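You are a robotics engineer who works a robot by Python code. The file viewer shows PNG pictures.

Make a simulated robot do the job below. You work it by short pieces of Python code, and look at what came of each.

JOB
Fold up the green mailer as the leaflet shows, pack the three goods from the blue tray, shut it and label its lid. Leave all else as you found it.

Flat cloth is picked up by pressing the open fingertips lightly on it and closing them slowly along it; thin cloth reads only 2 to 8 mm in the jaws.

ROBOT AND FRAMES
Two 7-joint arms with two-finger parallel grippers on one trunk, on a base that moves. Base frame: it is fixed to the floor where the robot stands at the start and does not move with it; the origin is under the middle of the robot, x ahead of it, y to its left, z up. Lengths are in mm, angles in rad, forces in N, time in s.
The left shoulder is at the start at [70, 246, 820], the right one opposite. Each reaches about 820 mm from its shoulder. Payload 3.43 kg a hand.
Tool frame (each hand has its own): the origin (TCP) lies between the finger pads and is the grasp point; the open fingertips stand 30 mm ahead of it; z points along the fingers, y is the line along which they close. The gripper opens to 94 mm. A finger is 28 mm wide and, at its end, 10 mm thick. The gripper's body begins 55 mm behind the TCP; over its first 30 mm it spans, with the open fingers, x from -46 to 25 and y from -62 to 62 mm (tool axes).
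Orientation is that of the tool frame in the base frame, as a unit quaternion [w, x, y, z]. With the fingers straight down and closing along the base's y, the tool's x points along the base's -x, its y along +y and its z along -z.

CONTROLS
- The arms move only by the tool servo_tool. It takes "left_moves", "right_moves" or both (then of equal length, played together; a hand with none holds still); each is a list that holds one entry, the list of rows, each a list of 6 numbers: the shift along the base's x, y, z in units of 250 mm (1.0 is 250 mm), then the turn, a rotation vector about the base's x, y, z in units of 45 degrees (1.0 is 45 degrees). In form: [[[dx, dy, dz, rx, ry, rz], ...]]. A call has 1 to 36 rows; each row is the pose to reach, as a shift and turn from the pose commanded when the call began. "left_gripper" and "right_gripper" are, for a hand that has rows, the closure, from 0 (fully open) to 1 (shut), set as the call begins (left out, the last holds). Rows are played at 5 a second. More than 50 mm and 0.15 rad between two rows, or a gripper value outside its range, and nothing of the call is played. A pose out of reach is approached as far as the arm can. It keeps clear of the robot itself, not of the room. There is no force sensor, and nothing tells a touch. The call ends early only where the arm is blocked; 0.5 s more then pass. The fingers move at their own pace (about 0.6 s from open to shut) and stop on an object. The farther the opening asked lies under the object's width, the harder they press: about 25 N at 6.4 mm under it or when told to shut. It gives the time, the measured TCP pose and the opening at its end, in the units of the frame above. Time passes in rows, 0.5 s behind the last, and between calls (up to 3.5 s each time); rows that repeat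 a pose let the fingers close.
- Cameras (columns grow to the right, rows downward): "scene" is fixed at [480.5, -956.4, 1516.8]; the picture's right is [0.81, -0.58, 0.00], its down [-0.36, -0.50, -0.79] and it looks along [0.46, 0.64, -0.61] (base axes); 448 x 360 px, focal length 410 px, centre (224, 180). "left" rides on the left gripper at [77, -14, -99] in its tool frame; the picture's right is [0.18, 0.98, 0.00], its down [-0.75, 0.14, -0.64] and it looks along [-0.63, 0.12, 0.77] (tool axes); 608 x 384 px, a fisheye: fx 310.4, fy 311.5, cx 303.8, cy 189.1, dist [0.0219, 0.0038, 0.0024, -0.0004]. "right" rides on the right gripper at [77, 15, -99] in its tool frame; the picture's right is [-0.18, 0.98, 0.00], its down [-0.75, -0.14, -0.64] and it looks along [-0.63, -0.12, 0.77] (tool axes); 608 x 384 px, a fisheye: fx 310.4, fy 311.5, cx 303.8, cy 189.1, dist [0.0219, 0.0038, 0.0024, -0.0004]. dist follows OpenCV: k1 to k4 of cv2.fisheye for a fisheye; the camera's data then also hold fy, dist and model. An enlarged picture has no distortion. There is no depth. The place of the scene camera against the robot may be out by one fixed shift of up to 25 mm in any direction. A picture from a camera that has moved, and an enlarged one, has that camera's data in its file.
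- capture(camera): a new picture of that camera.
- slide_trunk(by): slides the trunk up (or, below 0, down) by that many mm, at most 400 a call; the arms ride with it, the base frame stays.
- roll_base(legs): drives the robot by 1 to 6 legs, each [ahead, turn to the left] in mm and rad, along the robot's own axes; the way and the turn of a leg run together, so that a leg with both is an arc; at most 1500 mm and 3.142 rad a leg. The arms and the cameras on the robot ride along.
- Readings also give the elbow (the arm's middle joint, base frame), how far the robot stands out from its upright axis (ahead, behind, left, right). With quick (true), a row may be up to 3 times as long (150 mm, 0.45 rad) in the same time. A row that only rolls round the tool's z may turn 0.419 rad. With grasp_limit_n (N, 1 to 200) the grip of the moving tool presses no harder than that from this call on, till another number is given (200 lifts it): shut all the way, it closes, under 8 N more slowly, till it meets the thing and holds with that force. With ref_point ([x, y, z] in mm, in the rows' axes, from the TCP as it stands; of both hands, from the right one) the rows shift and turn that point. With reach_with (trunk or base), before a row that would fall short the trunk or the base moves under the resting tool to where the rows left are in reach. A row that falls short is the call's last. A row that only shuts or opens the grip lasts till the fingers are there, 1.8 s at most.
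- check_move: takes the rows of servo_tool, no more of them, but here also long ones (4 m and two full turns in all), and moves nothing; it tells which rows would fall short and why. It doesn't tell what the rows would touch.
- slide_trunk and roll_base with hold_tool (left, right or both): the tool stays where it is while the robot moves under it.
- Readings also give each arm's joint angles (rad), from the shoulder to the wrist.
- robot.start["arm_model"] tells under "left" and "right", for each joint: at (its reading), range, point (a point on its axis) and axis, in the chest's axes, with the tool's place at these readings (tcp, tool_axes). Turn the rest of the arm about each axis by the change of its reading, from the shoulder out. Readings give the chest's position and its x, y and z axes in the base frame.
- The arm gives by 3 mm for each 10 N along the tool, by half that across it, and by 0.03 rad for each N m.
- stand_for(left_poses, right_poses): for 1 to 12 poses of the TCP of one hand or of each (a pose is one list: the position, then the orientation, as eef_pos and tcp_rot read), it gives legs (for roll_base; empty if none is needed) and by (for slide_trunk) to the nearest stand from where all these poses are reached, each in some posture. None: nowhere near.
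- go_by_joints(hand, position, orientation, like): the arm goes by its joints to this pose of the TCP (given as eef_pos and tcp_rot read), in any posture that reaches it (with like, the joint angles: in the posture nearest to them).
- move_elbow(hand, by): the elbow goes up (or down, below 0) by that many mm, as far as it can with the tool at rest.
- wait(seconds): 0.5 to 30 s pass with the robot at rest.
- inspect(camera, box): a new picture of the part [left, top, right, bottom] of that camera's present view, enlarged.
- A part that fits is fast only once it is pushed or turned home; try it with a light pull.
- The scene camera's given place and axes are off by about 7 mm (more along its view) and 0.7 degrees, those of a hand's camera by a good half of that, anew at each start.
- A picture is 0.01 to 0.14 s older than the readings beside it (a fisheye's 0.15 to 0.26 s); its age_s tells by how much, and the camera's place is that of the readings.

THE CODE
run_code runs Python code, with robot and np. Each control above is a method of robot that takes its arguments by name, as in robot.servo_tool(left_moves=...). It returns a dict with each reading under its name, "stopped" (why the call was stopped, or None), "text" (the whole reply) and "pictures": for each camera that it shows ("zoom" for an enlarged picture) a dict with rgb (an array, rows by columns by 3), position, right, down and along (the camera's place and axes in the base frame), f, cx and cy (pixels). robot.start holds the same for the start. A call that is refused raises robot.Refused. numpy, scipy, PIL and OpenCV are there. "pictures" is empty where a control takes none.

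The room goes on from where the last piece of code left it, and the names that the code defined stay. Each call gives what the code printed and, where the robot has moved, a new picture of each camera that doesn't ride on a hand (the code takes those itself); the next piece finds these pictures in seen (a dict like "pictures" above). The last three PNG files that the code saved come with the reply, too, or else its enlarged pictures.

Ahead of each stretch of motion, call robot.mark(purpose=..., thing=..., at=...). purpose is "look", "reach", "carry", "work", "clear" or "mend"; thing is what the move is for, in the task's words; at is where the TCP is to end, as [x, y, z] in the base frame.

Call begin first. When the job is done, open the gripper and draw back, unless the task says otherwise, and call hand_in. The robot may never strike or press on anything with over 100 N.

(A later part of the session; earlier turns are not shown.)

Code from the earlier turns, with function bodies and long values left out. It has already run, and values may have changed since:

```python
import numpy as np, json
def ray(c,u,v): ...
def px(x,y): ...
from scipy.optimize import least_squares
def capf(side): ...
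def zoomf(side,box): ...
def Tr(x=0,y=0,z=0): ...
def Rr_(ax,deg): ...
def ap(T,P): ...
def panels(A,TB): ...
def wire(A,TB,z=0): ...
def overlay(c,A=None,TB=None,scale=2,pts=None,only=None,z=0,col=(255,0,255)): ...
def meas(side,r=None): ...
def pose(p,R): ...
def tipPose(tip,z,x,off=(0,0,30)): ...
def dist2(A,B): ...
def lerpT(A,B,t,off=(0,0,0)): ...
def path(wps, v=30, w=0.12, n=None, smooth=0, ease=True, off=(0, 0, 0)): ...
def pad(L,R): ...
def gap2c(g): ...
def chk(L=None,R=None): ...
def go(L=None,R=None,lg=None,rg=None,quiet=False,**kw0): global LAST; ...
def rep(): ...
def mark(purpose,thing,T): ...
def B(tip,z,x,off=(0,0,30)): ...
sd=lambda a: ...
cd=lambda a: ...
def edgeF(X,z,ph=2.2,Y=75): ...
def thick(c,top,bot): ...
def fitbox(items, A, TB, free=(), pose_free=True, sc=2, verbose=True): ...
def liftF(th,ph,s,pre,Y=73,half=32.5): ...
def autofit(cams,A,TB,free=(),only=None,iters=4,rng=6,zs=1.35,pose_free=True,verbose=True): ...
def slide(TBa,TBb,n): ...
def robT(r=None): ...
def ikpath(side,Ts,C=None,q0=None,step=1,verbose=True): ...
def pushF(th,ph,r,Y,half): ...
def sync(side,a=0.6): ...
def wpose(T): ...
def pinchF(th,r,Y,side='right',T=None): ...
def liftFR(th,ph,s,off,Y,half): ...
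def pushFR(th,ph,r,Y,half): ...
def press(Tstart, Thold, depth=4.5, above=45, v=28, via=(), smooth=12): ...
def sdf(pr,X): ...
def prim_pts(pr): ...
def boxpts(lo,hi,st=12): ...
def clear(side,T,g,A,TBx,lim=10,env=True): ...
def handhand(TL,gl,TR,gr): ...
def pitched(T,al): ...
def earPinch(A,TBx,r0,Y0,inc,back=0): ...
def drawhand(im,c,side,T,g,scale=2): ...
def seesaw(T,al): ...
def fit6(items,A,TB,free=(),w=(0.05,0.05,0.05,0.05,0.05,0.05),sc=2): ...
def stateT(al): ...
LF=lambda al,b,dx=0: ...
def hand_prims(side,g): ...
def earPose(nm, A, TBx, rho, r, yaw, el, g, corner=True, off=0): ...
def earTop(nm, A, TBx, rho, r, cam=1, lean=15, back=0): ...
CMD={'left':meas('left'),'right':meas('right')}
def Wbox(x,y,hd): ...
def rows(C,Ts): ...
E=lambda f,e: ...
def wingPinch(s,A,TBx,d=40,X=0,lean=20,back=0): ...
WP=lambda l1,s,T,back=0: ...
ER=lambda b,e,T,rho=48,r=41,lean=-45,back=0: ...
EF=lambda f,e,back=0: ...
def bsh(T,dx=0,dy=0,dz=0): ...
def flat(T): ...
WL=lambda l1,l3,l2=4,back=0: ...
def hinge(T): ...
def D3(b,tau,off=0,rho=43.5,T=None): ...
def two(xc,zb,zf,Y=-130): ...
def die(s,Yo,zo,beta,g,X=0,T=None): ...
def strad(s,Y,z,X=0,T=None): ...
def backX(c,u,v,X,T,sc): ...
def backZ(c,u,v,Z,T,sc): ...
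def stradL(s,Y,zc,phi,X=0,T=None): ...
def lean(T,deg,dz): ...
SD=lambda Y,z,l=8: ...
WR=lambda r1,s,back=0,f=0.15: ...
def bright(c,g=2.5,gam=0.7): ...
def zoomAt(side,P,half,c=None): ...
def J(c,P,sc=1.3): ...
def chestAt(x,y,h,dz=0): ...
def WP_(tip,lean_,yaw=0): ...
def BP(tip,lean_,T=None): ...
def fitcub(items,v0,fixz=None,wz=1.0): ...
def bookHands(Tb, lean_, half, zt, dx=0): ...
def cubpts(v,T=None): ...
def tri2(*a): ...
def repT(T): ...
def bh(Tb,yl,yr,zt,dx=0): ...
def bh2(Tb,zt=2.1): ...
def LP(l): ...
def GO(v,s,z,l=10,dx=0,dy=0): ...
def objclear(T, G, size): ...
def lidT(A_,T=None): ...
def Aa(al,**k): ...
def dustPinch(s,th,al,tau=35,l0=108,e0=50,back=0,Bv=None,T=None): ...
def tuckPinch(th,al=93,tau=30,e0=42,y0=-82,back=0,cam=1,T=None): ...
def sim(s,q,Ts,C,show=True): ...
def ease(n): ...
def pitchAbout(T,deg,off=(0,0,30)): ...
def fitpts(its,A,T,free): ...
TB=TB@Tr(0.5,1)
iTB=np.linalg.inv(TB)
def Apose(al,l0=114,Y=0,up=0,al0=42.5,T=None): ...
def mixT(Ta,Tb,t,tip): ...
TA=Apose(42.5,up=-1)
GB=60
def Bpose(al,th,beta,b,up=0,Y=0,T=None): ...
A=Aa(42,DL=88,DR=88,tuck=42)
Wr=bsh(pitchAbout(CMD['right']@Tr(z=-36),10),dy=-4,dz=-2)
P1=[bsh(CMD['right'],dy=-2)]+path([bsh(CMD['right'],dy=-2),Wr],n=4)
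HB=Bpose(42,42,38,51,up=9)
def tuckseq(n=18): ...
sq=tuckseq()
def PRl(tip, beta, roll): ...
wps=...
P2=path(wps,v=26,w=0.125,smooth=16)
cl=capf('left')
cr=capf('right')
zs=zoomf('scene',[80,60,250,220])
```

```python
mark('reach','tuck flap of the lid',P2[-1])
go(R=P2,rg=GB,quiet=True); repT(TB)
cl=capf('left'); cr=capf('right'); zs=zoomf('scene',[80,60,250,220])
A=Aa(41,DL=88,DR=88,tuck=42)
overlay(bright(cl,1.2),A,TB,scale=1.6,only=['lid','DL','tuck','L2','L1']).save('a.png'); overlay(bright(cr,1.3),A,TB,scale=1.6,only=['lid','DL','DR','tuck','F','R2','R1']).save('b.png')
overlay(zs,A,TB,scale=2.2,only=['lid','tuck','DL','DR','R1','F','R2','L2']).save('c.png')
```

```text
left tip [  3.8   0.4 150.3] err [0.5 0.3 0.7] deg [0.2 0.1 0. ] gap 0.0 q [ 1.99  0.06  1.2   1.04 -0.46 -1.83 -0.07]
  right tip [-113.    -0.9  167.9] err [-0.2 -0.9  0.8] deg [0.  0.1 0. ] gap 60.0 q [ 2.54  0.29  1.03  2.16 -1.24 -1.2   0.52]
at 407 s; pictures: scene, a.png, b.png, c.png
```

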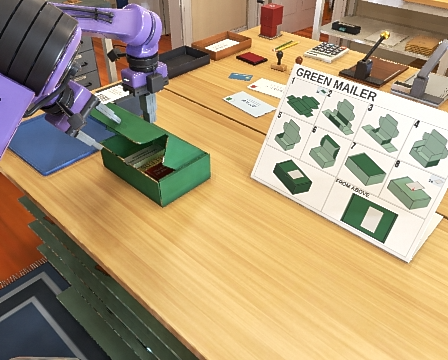

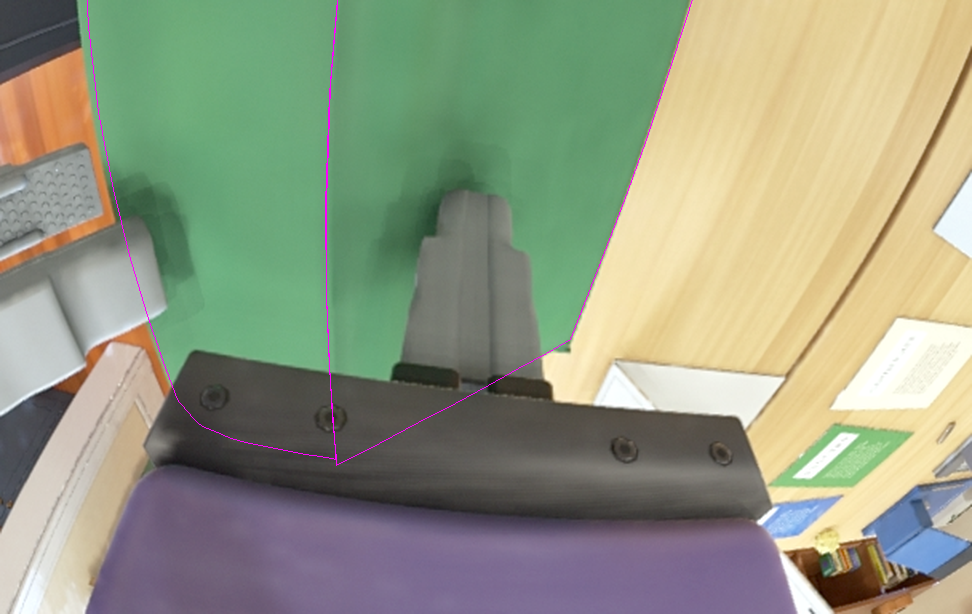

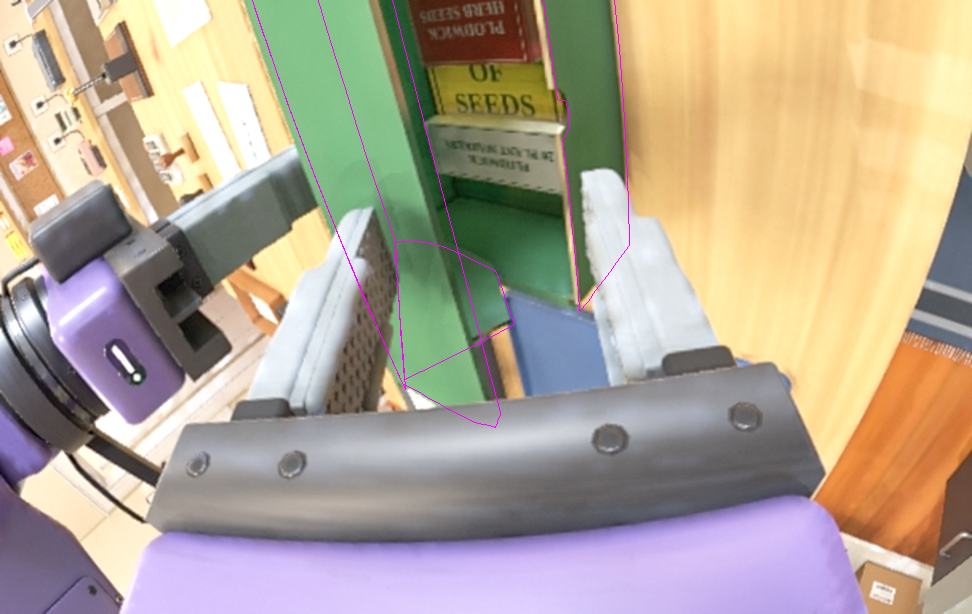

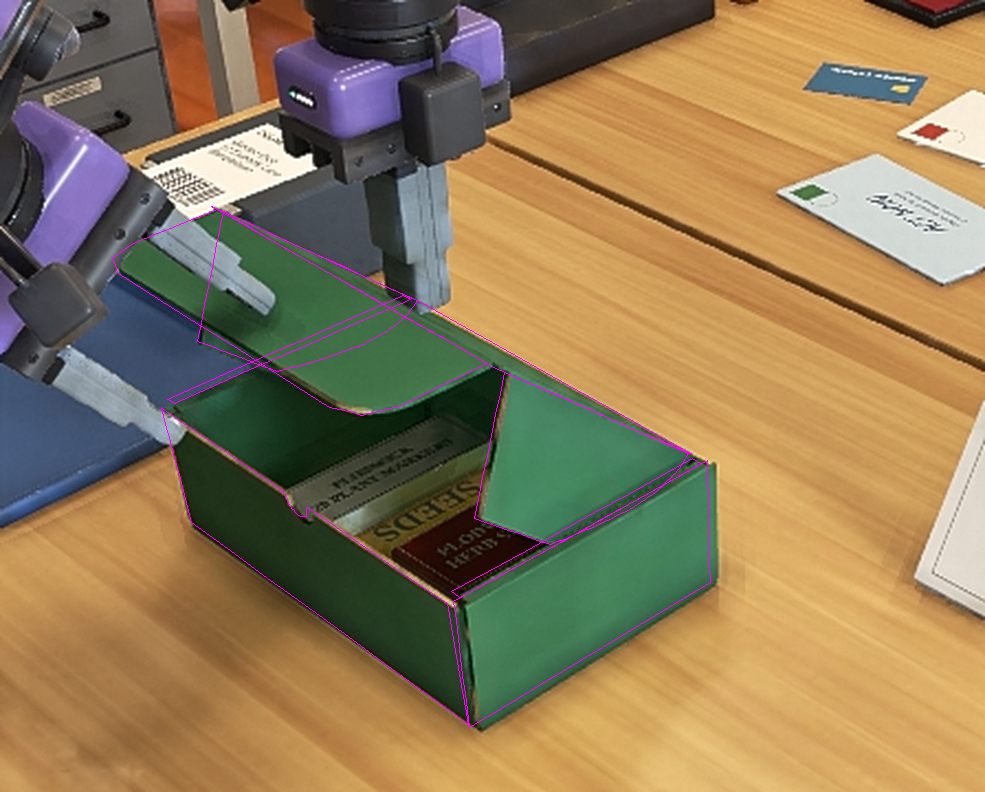

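```python
AP=lambda al,**k: Apose(al,up=2*sd(max(al,0))/sd(41)+k.pop('up',0),**k)
print(dist2(AP(41),CMD['left']))
sq=[]
for t in ease(15):
    sq.append((41-10*t,42+66*t,38+20*t,51-6*t))
PR=[Bpose(41,42,38,51,up=6),Bpose(41,42,38,51,up=1)]+[Bpose(*s) for s in sq]
PL=[CMD['left']]*2+[AP(s[0]) for s in sq]
mark('work','tuck flap of the lid',PR[-1])
go(PL,PR,quiet=True); repT(TB)
A=Aa(31,DL=88,DR=88,tuck=108)
cl=capf('left'); cr=capf('right'); zs=zoomf('scene',[80,70,240,220])
overlay(bright(cl,1.2),A,TB,scale=1.6,only=['lid','DL','tuck','L2','L1']).save('a.png'); overlay(bright(cr,1.3),A,TB,scale=1.6,only=['lid','DL','DR','tuck','F','R2','R1']).save('b.png')
overlay(zs,A,TB,scale=2.2,only=['lid','tuck','DL','DR','R1','F','R2','L2']).save('c.png')
```

```text
(np.float64(0.05123094999012787), np.float64(0.0))
  left tip [ -7.9  -0.3 135.6] err [ 1.  -0.3  2. ] deg [ 0.1 -0.1  0.2] gap 0.0 q [ 2.    0.09  1.18  1.14 -0.5  -1.76 -0.06]
  right tip [-86.9  -1.2  80.4] err [-3.8 -1.3  1.3] deg [-0.1 -0.1  0.4] gap 59.7 q [ 2.38 -0.02  0.82  2.23 -1.9  -1.34  1.28]
at 411 s; pictures: scene, a.png, b.png, c.png
```

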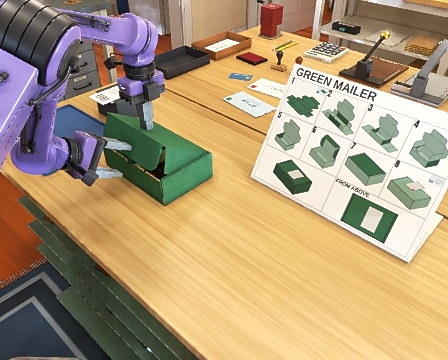

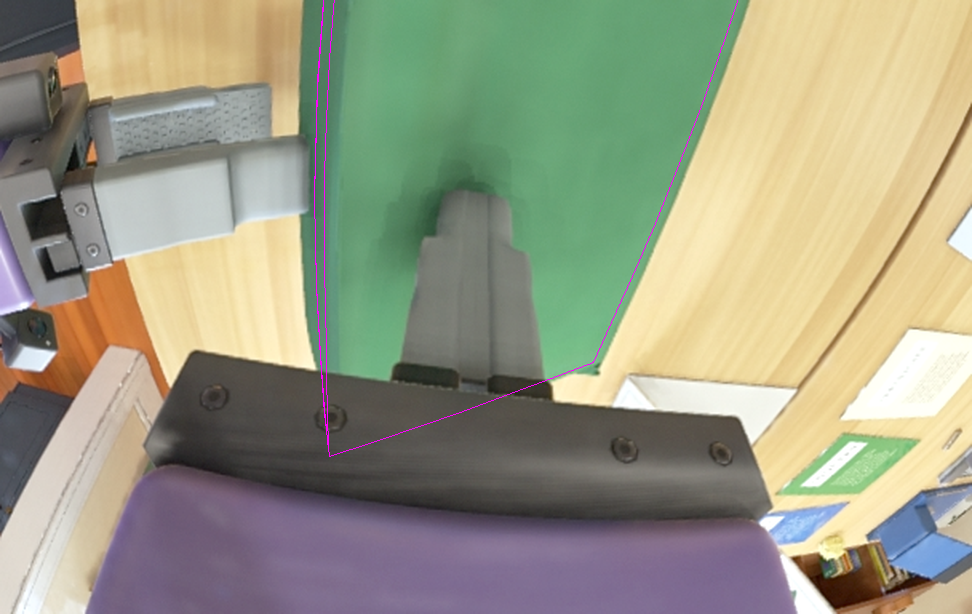

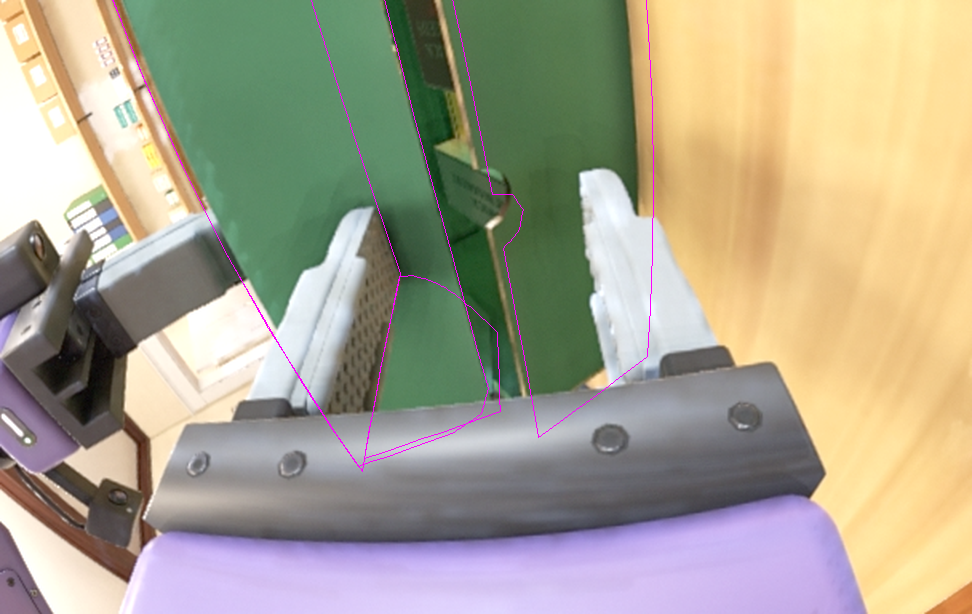

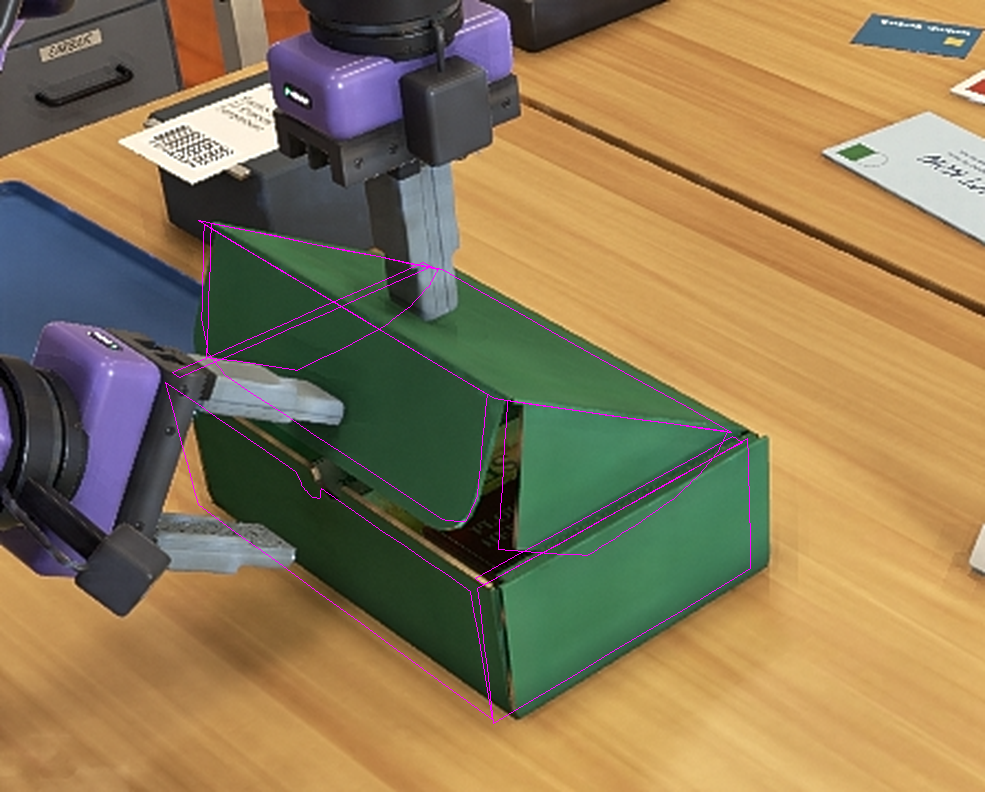

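```python
its=[(zs,2.2,(497,586),'F',(74.7,118.2,0)),(zs,2.2,(517,718),'R1',(0,-80,-1.35)),(zs,2.2,(768,567),'R1',(0,80,-1.35)),(zs,2.2,(767,436),'R1',(77,80,-1.35)),(zs,2.2,(213,221),'lid',(155,109.8,-1.35)),(zs,2.2,(512,402),'lid',(155,-109.8,-1.35)),(zs,2.2,(519,546),'DR',(66.2,125,0)),
 (cr,1.6,(489,228),'F',(74.7,-10,0)),(cr,1.6,(476,166),'F',(74.7,10,0))]
T1_,A1_=fitpts(its,A,TB,('lid','F'))
z1=zoomf('right',[240,40,340,160]); overlay(bright(z1,2),A1_,T1_,scale=1.5,only=['tuck','F']).save('a.png')
z2=zoomf('scene',[135,145,185,200]); overlay(bright(z2,1.6),A1_,T1_,scale=2.2,only=['tuck','F','DR']).save('b.png')
```

```text
(array([276.6, 140.5,   2.7]), -0.41) {'lid': np.float64(60.9), 'F': np.float64(89.2)} [0.4 1.8 0.7 0.6 0.4 2.  2.2 0.9 2.1]
at 411 s; pictures: a.png, b.png
```

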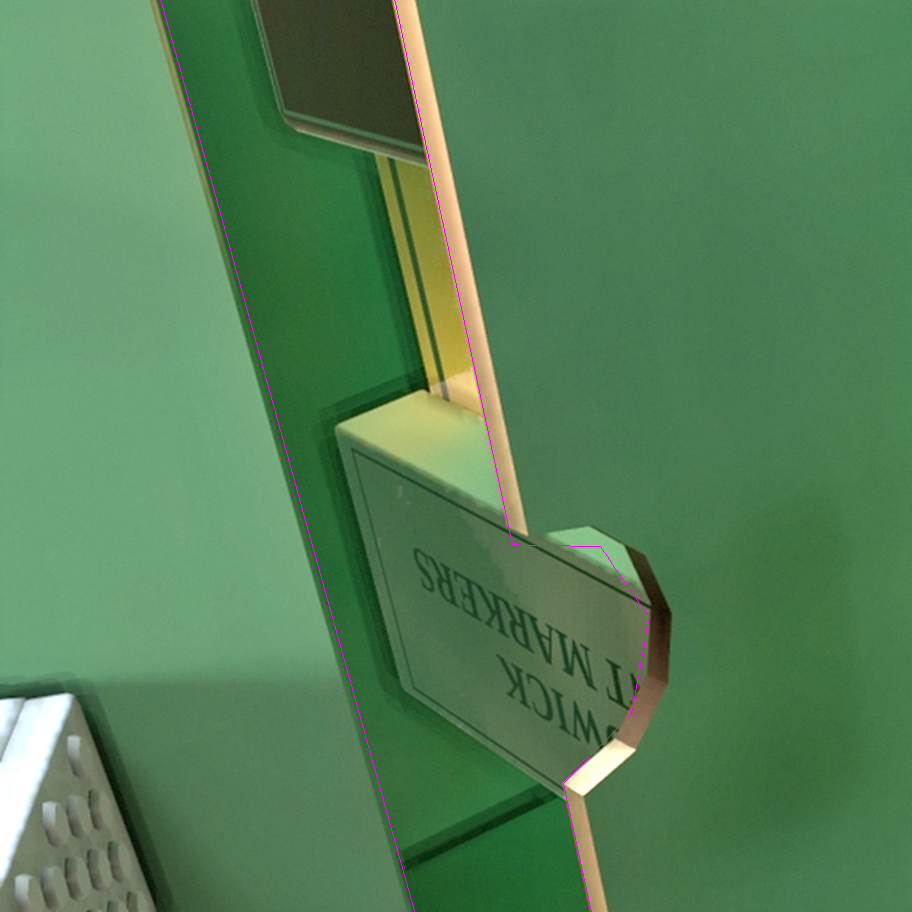

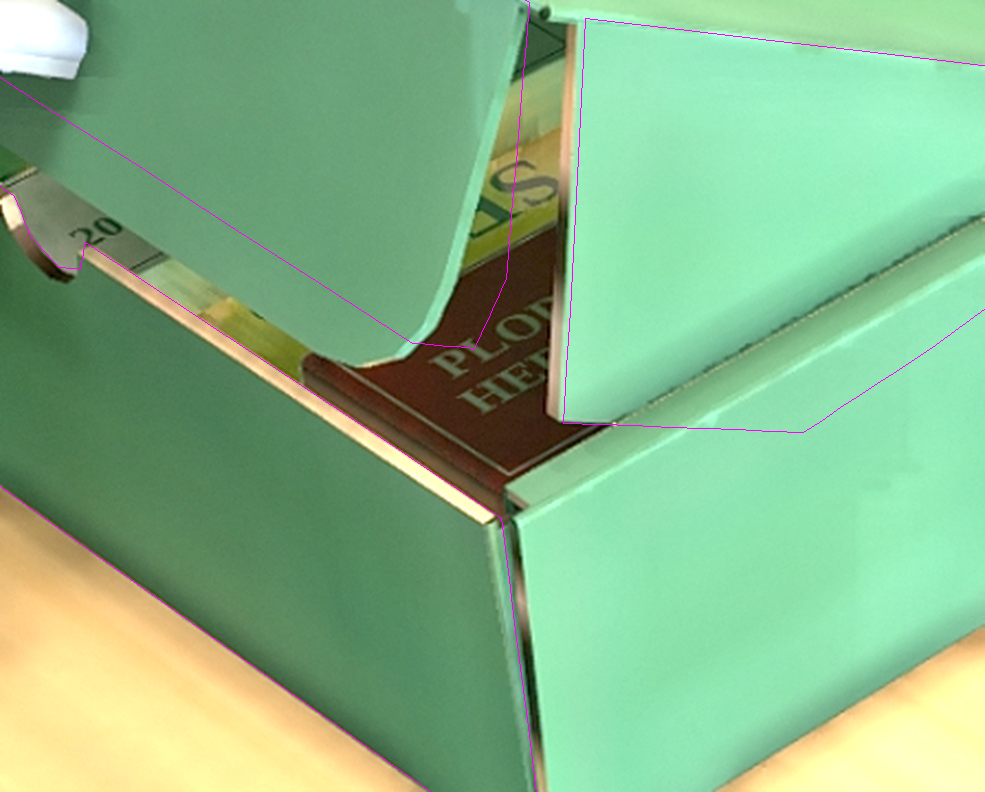

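```python
def edgeres(c,sc,uv,Tp,p,dirn):
    o,d=ray(c,uv[0]/sc,uv[1]/sc); e=Tp[:3,:3]@np.array(dirn,float); m=np.cross(e,d); m/=np.linalg.norm(m); return (ap(Tp,p)-o)@m
def res(v):
    A2=dict(A1_); A2['tuck']=v[0]; A2['lid']=v[1]; P=panels(A2,T1_); Tt=P['tuck'][0]
    r=[edgeres(z2,2.2,uv,Tt,(68.7,0,-1.35),(0,1,0)) for uv in [(20,160),(160,250),(330,355)]]
    r+=[edgeres(z2,2.2,uv,Tt,(0,-104.8,-1.35),(1,0,0)) for uv in [(516,25),(463,250)]]
    r+=[edgeres(z1,1.5,uv,Tt,(68.7,0,-1.35),(0,1,0)) for uv in [(152,0),(410,910)]]
    return np.r_[r,(v[1]-A1_['lid'])*1.0]
s=least_squares(res,[100,A1_['lid']]); print(s.x,s.fun.round(1))
A1_['tuck'],A1_['lid']=s.x; P=panels(A1_,T1_); iT1=np.linalg.inv(T1_)
print('tuck tip outer',ap(iT1@P['tuck'][0],(68.7,0,-1.35)),'crease',ap(iT1@P['tuck'][0],(0,0,0)),'F top inner',ap(iT1@P['F'][0],(74.7,0,1.35)),'alpha',180-A1_['B']-A1_['lid'])
for sd_,off in (('right',(0,-34.5,25.5)),('left',(0,-4.5,26))):
    p=ap(meas(sd_),off); print(sd_,ap(iT1,p),'in tuck',ap(np.linalg.inv(P['tuck'][0]),p),'in lid',ap(np.linalg.inv(P['lid'][0]),p))
```

```text
[94.82 60.82] [-0.7 -0.5  0.4  0.2 -1.   0.4  0.3 -0.1]
tuck tip outer [-84.63  -0.    89.76] crease [-53.99  -0.   151.26] F top inner [-78.34  -0.    73.36] alpha 30.179882142646953
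right [-78.93   3.74 112.02] in tuck [46.14  3.74 -5.74] in lid [156.84   3.74  46.46]
left [-18.87   3.93 139.59] in tuck [-4.5   3.93 36.73] in lid [118.78   3.93  -7.57]
at 411 s; pictures: none, as the robot has not moved
```

```python
TB,A=T1_,A1_; iTB=np.linalg.inv(TB)
def matpt(al,th,panel,x): return ap(panels(Aa(al,tuck=th),TB)[panel][0],x)
st0=(30.18,94.82,46.14); CL0,CR0=CMD['left'].copy(),CMD['right'].copy()
def AB(al,th,b):
    dA=matpt(al,0,'lid',(118.8,0,-7.5))-matpt(st0[0],0,'lid',(118.8,0,-7.5))
    dB=matpt(al,th,'tuck',(b,0,-5.74))-matpt(st0[0],st0[1],'tuck',(st0[2],0,-5.74))
    return Tr(*dA)@CL0,Tr(*dB)@CR0
sq=[(30.18-1.9*t,94.82+12*t,46.14-3.5*t) for t in (0.25,0.5,0.75,1)]
PL,PR=[list(p) for p in zip(*[AB(*s) for s in sq])]
go(PL,PR,quiet=True); repT(TB)
A=Aa(sq[-1][0],tuck=sq[-1][1])
z1=zoomf('right',[240,40,340,160]); overlay(bright(z1,2),A,TB,scale=1.5,only=['tuck','F']).save('a.png')
z2=zoomf('scene',[135,145,185,200]); overlay(bright(z2,1.6),A,TB,scale=2.2,only=['tuck','F','DR']).save('b.png')
```

```text
left tip [-15.3   5.4 131.7] err [2.2 1.1 1.4] deg [ 0.1 -0.1  0.2] gap 0.0 q [ 2.    0.1   1.18  1.15 -0.51 -1.75 -0.05]
  right tip [-83.9   4.2  72.1] err [-2.7 -0.8 -1. ] deg [-0.2  0.   0.4] gap 59.2 q [ 2.36 -0.03  0.79  2.21 -1.92 -1.32  1.27]
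at 412 s; pictures: scene, a.png, b.png
```

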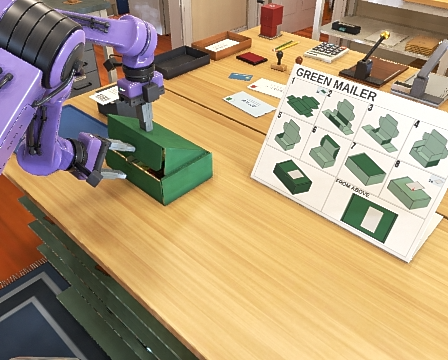

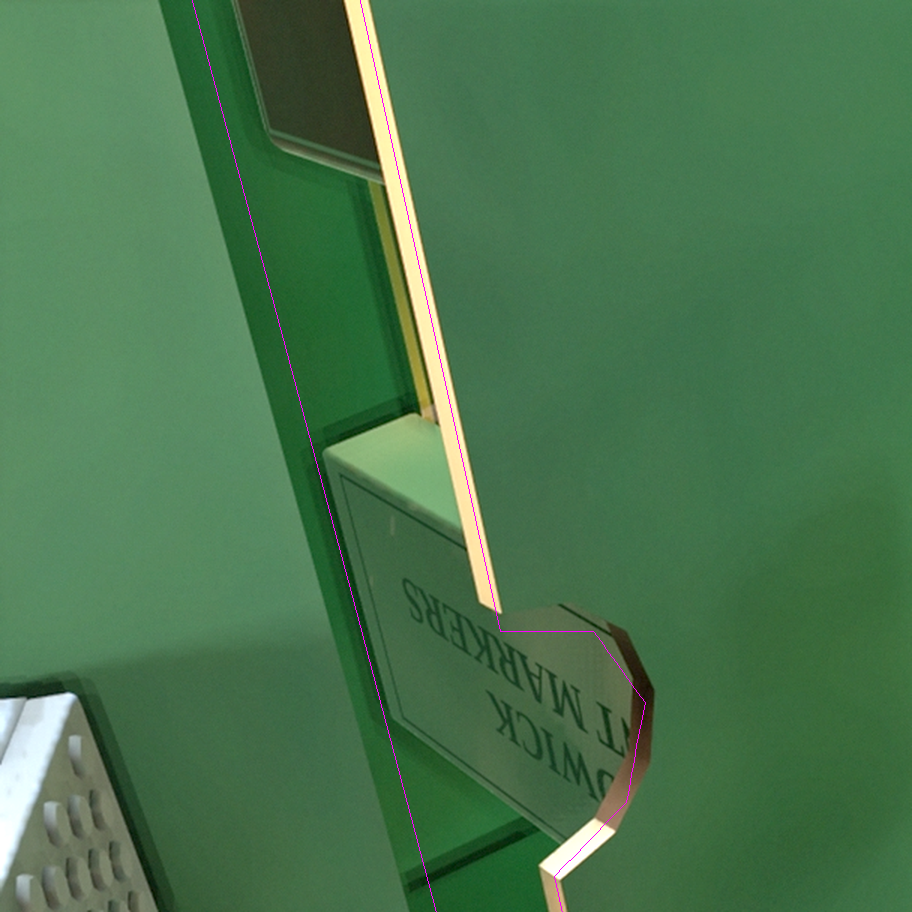

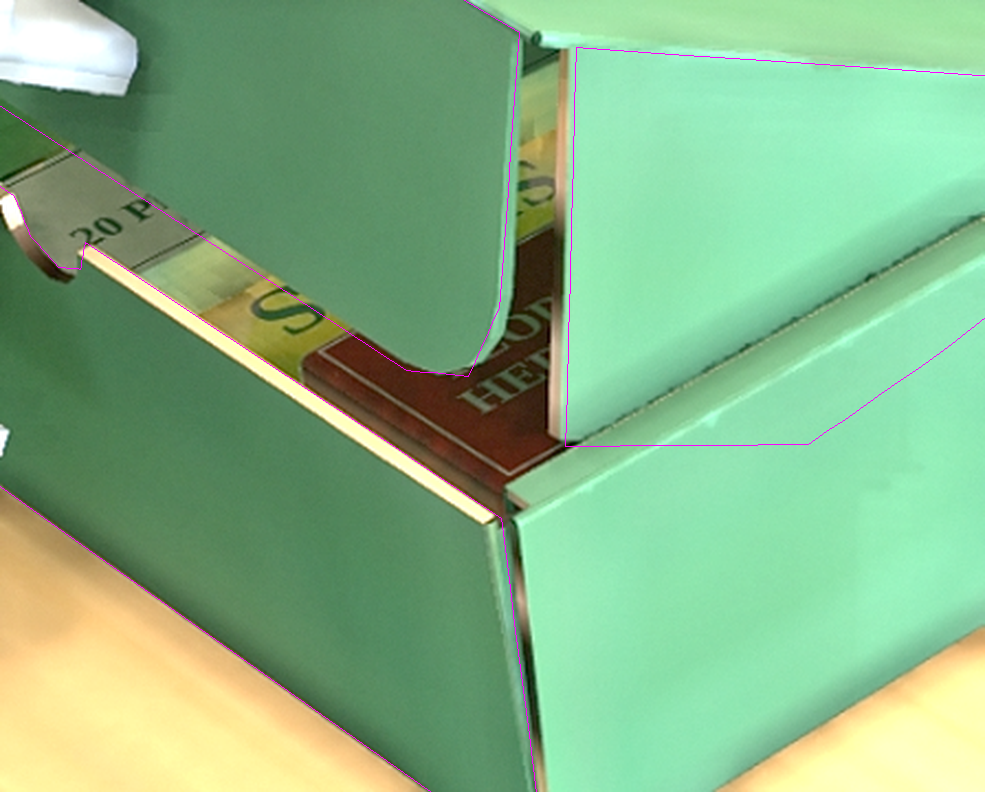

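```python
sq=[(28.28-6.6*t,106.82-0.8*t,42.64-1.6*t) for t in ease(5)]
PL,PR=[list(p) for p in zip(*[AB(*s) for s in sq])]
A=Aa(sq[-1][0],tuck=sq[-1][1]+1); print(clear('right',PR[-1],60,A,TB,14))
mark('work','lid of the mailer',PL[-1])
go(PL,PR,quiet=True); repT(TB)
z1=zoomf('right',[220,40,360,180]); overlay(bright(z1,2),A,TB,scale=1.5,only=['tuck','F']).save('a.png')
z2=zoomf('scene',[95,115,195,200]); overlay(bright(z2,1.6),None,None,scale=2.2).save('b.png')
```

```text
{'f-|F': 12, 'f-|tuck': -4}
  left tip [-21.3   3.5 121.1] err [ 2.6 -0.9  2.9] deg [ 0.2 -0.3  0.2] gap 0.0 q [ 1.99  0.11  1.16  1.2  -0.53 -1.7  -0.05]
  right tip [-86.1   4.4  55.5] err [-1.6 -0.7 -1.7] deg [-0.3  0.1  0.4] gap 59.1 q [ 2.32 -0.06  0.78  2.2  -1.95 -1.34  1.32]
at 413 s; pictures: scene, a.png, b.png
```

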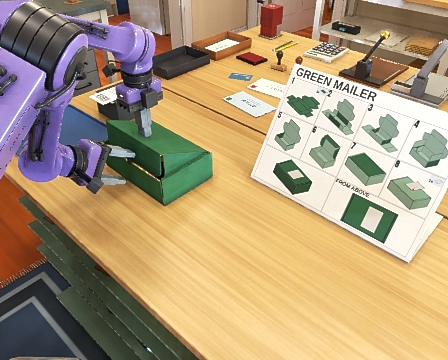

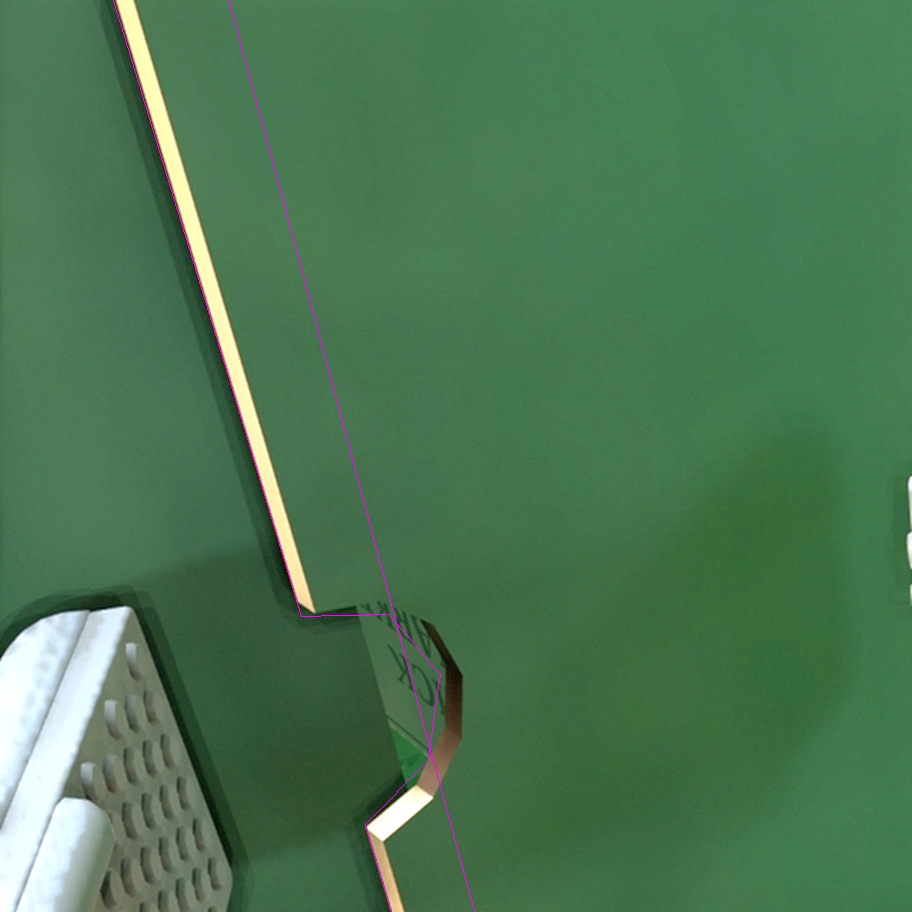

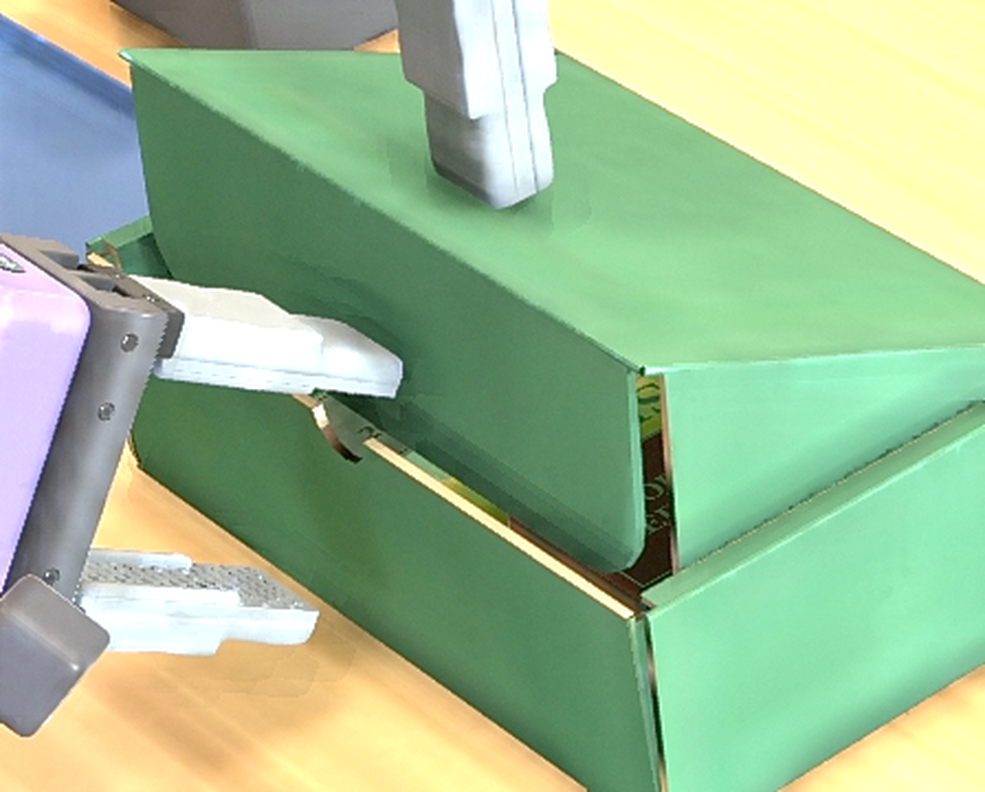

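```python
al0=21.68
als=[al0-3,al0-5.5]+list(al0-5.5-(al0-5.5+0.5)*np.array([0.18,0.36,0.54,0.7,0.84,0.94,1.0]))
PL=[Tr(z=-2.3*(al0-a)/(al0+0.5))@AB(a,100,41)[0] for a in als]
print(ap(iTB,ap(PL[-1],(0,0,30))))
C0=CMD['right']
RS=PRl((-120,-150,135),40,90)
PR=[bsh(C0,dx=-6,dz=-5),bsh(C0,dx=-16,dz=-6)]+path([bsh(C0,dx=-16,dz=-6),bsh(C0,dx=-32,dy=-12,dz=12),RS],n=9,smooth=12)
print([clear('right',T,60,Aa(a,tuck=98),TB,10) for T,a in zip(PR,als+[0]*5)]); chk(PL,PR)
mark('work','lid of the mailer',PL[-1])
go(PL,PR,quiet=True); repT(TB)
A=Aa(0,tuck=88)
z2=zoomf('scene',[95,110,225,215]); overlay(bright(z2,1.3),None,None,scale=2.2).save('b.png')
cr=capf('right'); overlay(bright(cr,1.3),A,TB,scale=1.6,only=['lid','F','R2']).save('a.png')
```

```text
[-35.31   4.22  71.53]
[{'f-|F': 5, 'f-|tuck': -4}, {'f-|F': 4, 'f-|tuck': 5}, {}, {}, {}, {}, {}, {}, {}, {}, {}]
check: every row is in reach
  left tip [-35.6   4.6  72.6] err [-0.3  0.3  1.1] deg [ 0.2 -0.   0.3] gap 0.0 q [ 1.93  0.14  1.14  1.3  -0.64 -1.59 -0.03]
  right tip [-120.3 -152.9  135.9] err [-0.2 -3.   0.9] deg [0.1 0.1 0.3] gap 60.0 q [ 2.75  0.76  0.58  2.48 -1.61 -1.02  0.32]
at 416 s; pictures: scene, b.png, a.png
```

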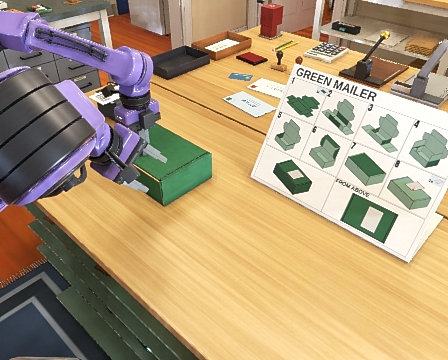

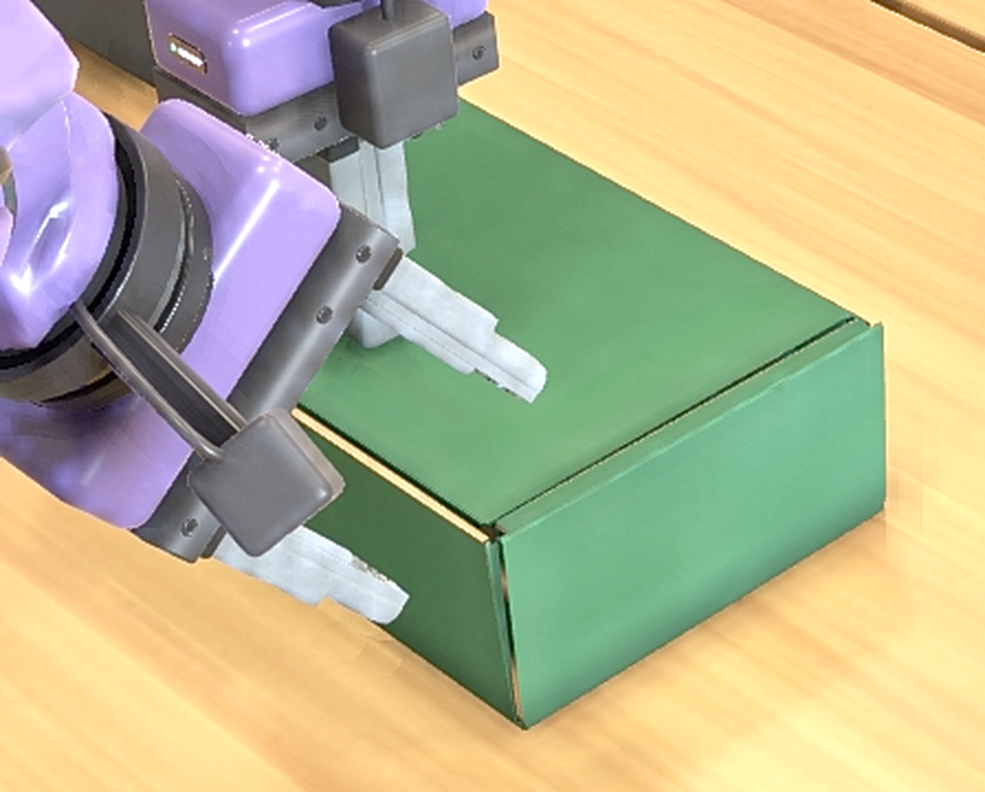

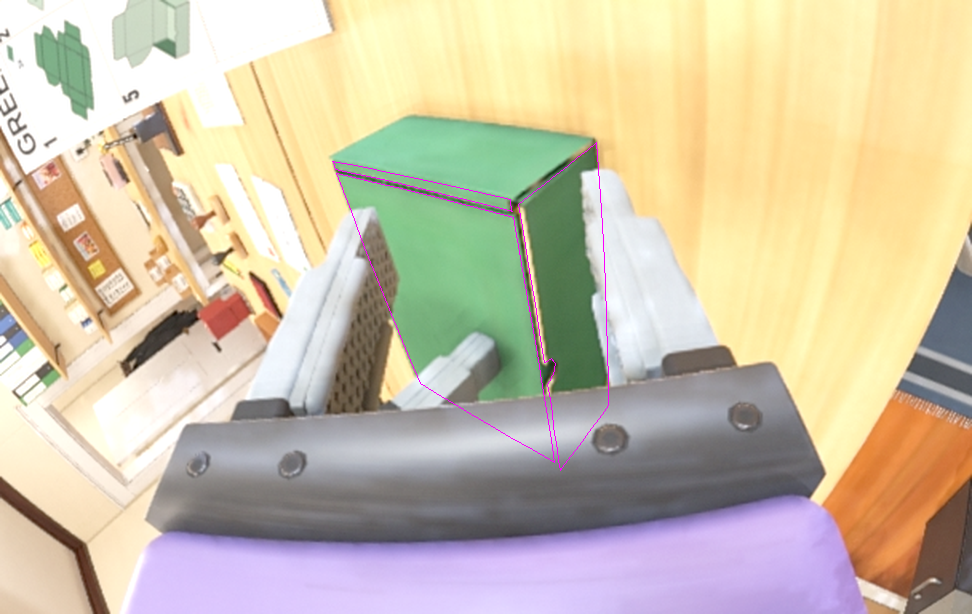

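```python
C0=CMD['left']
mark('clear','lid of the mailer',Tr(z=18)@C0)
go([Tr(z=z)@C0 for z in (-2.5,-1,3,8,13,18)],quiet=True); repT(TB)
z2=zoomf('scene',[95,110,225,215]); overlay(bright(z2,1.3),None,None,scale=2.2).save('b.png')
cr=capf('right'); z1=zoomf('right',[190,60,400,260]); overlay(bright(z1,1.3),A,TB,scale=1.6,only=['lid']).save('a.png')
```

```text
left tip [-35.6   4.   91. ] err [-0.3 -0.3  1.5] deg [0.2 0.1 0.1] gap 0.0 q [ 1.96  0.13  1.15  1.29 -0.6  -1.62 -0.03]
  right tip [-120.1 -152.7  136. ] err [-0.1 -2.8  1. ] deg [ 0.2 -0.1  0.2] gap 60.0 q [ 2.75  0.76  0.58  2.48 -1.61 -1.02  0.32]
at 418 s; pictures: scene, b.png, a.png
```

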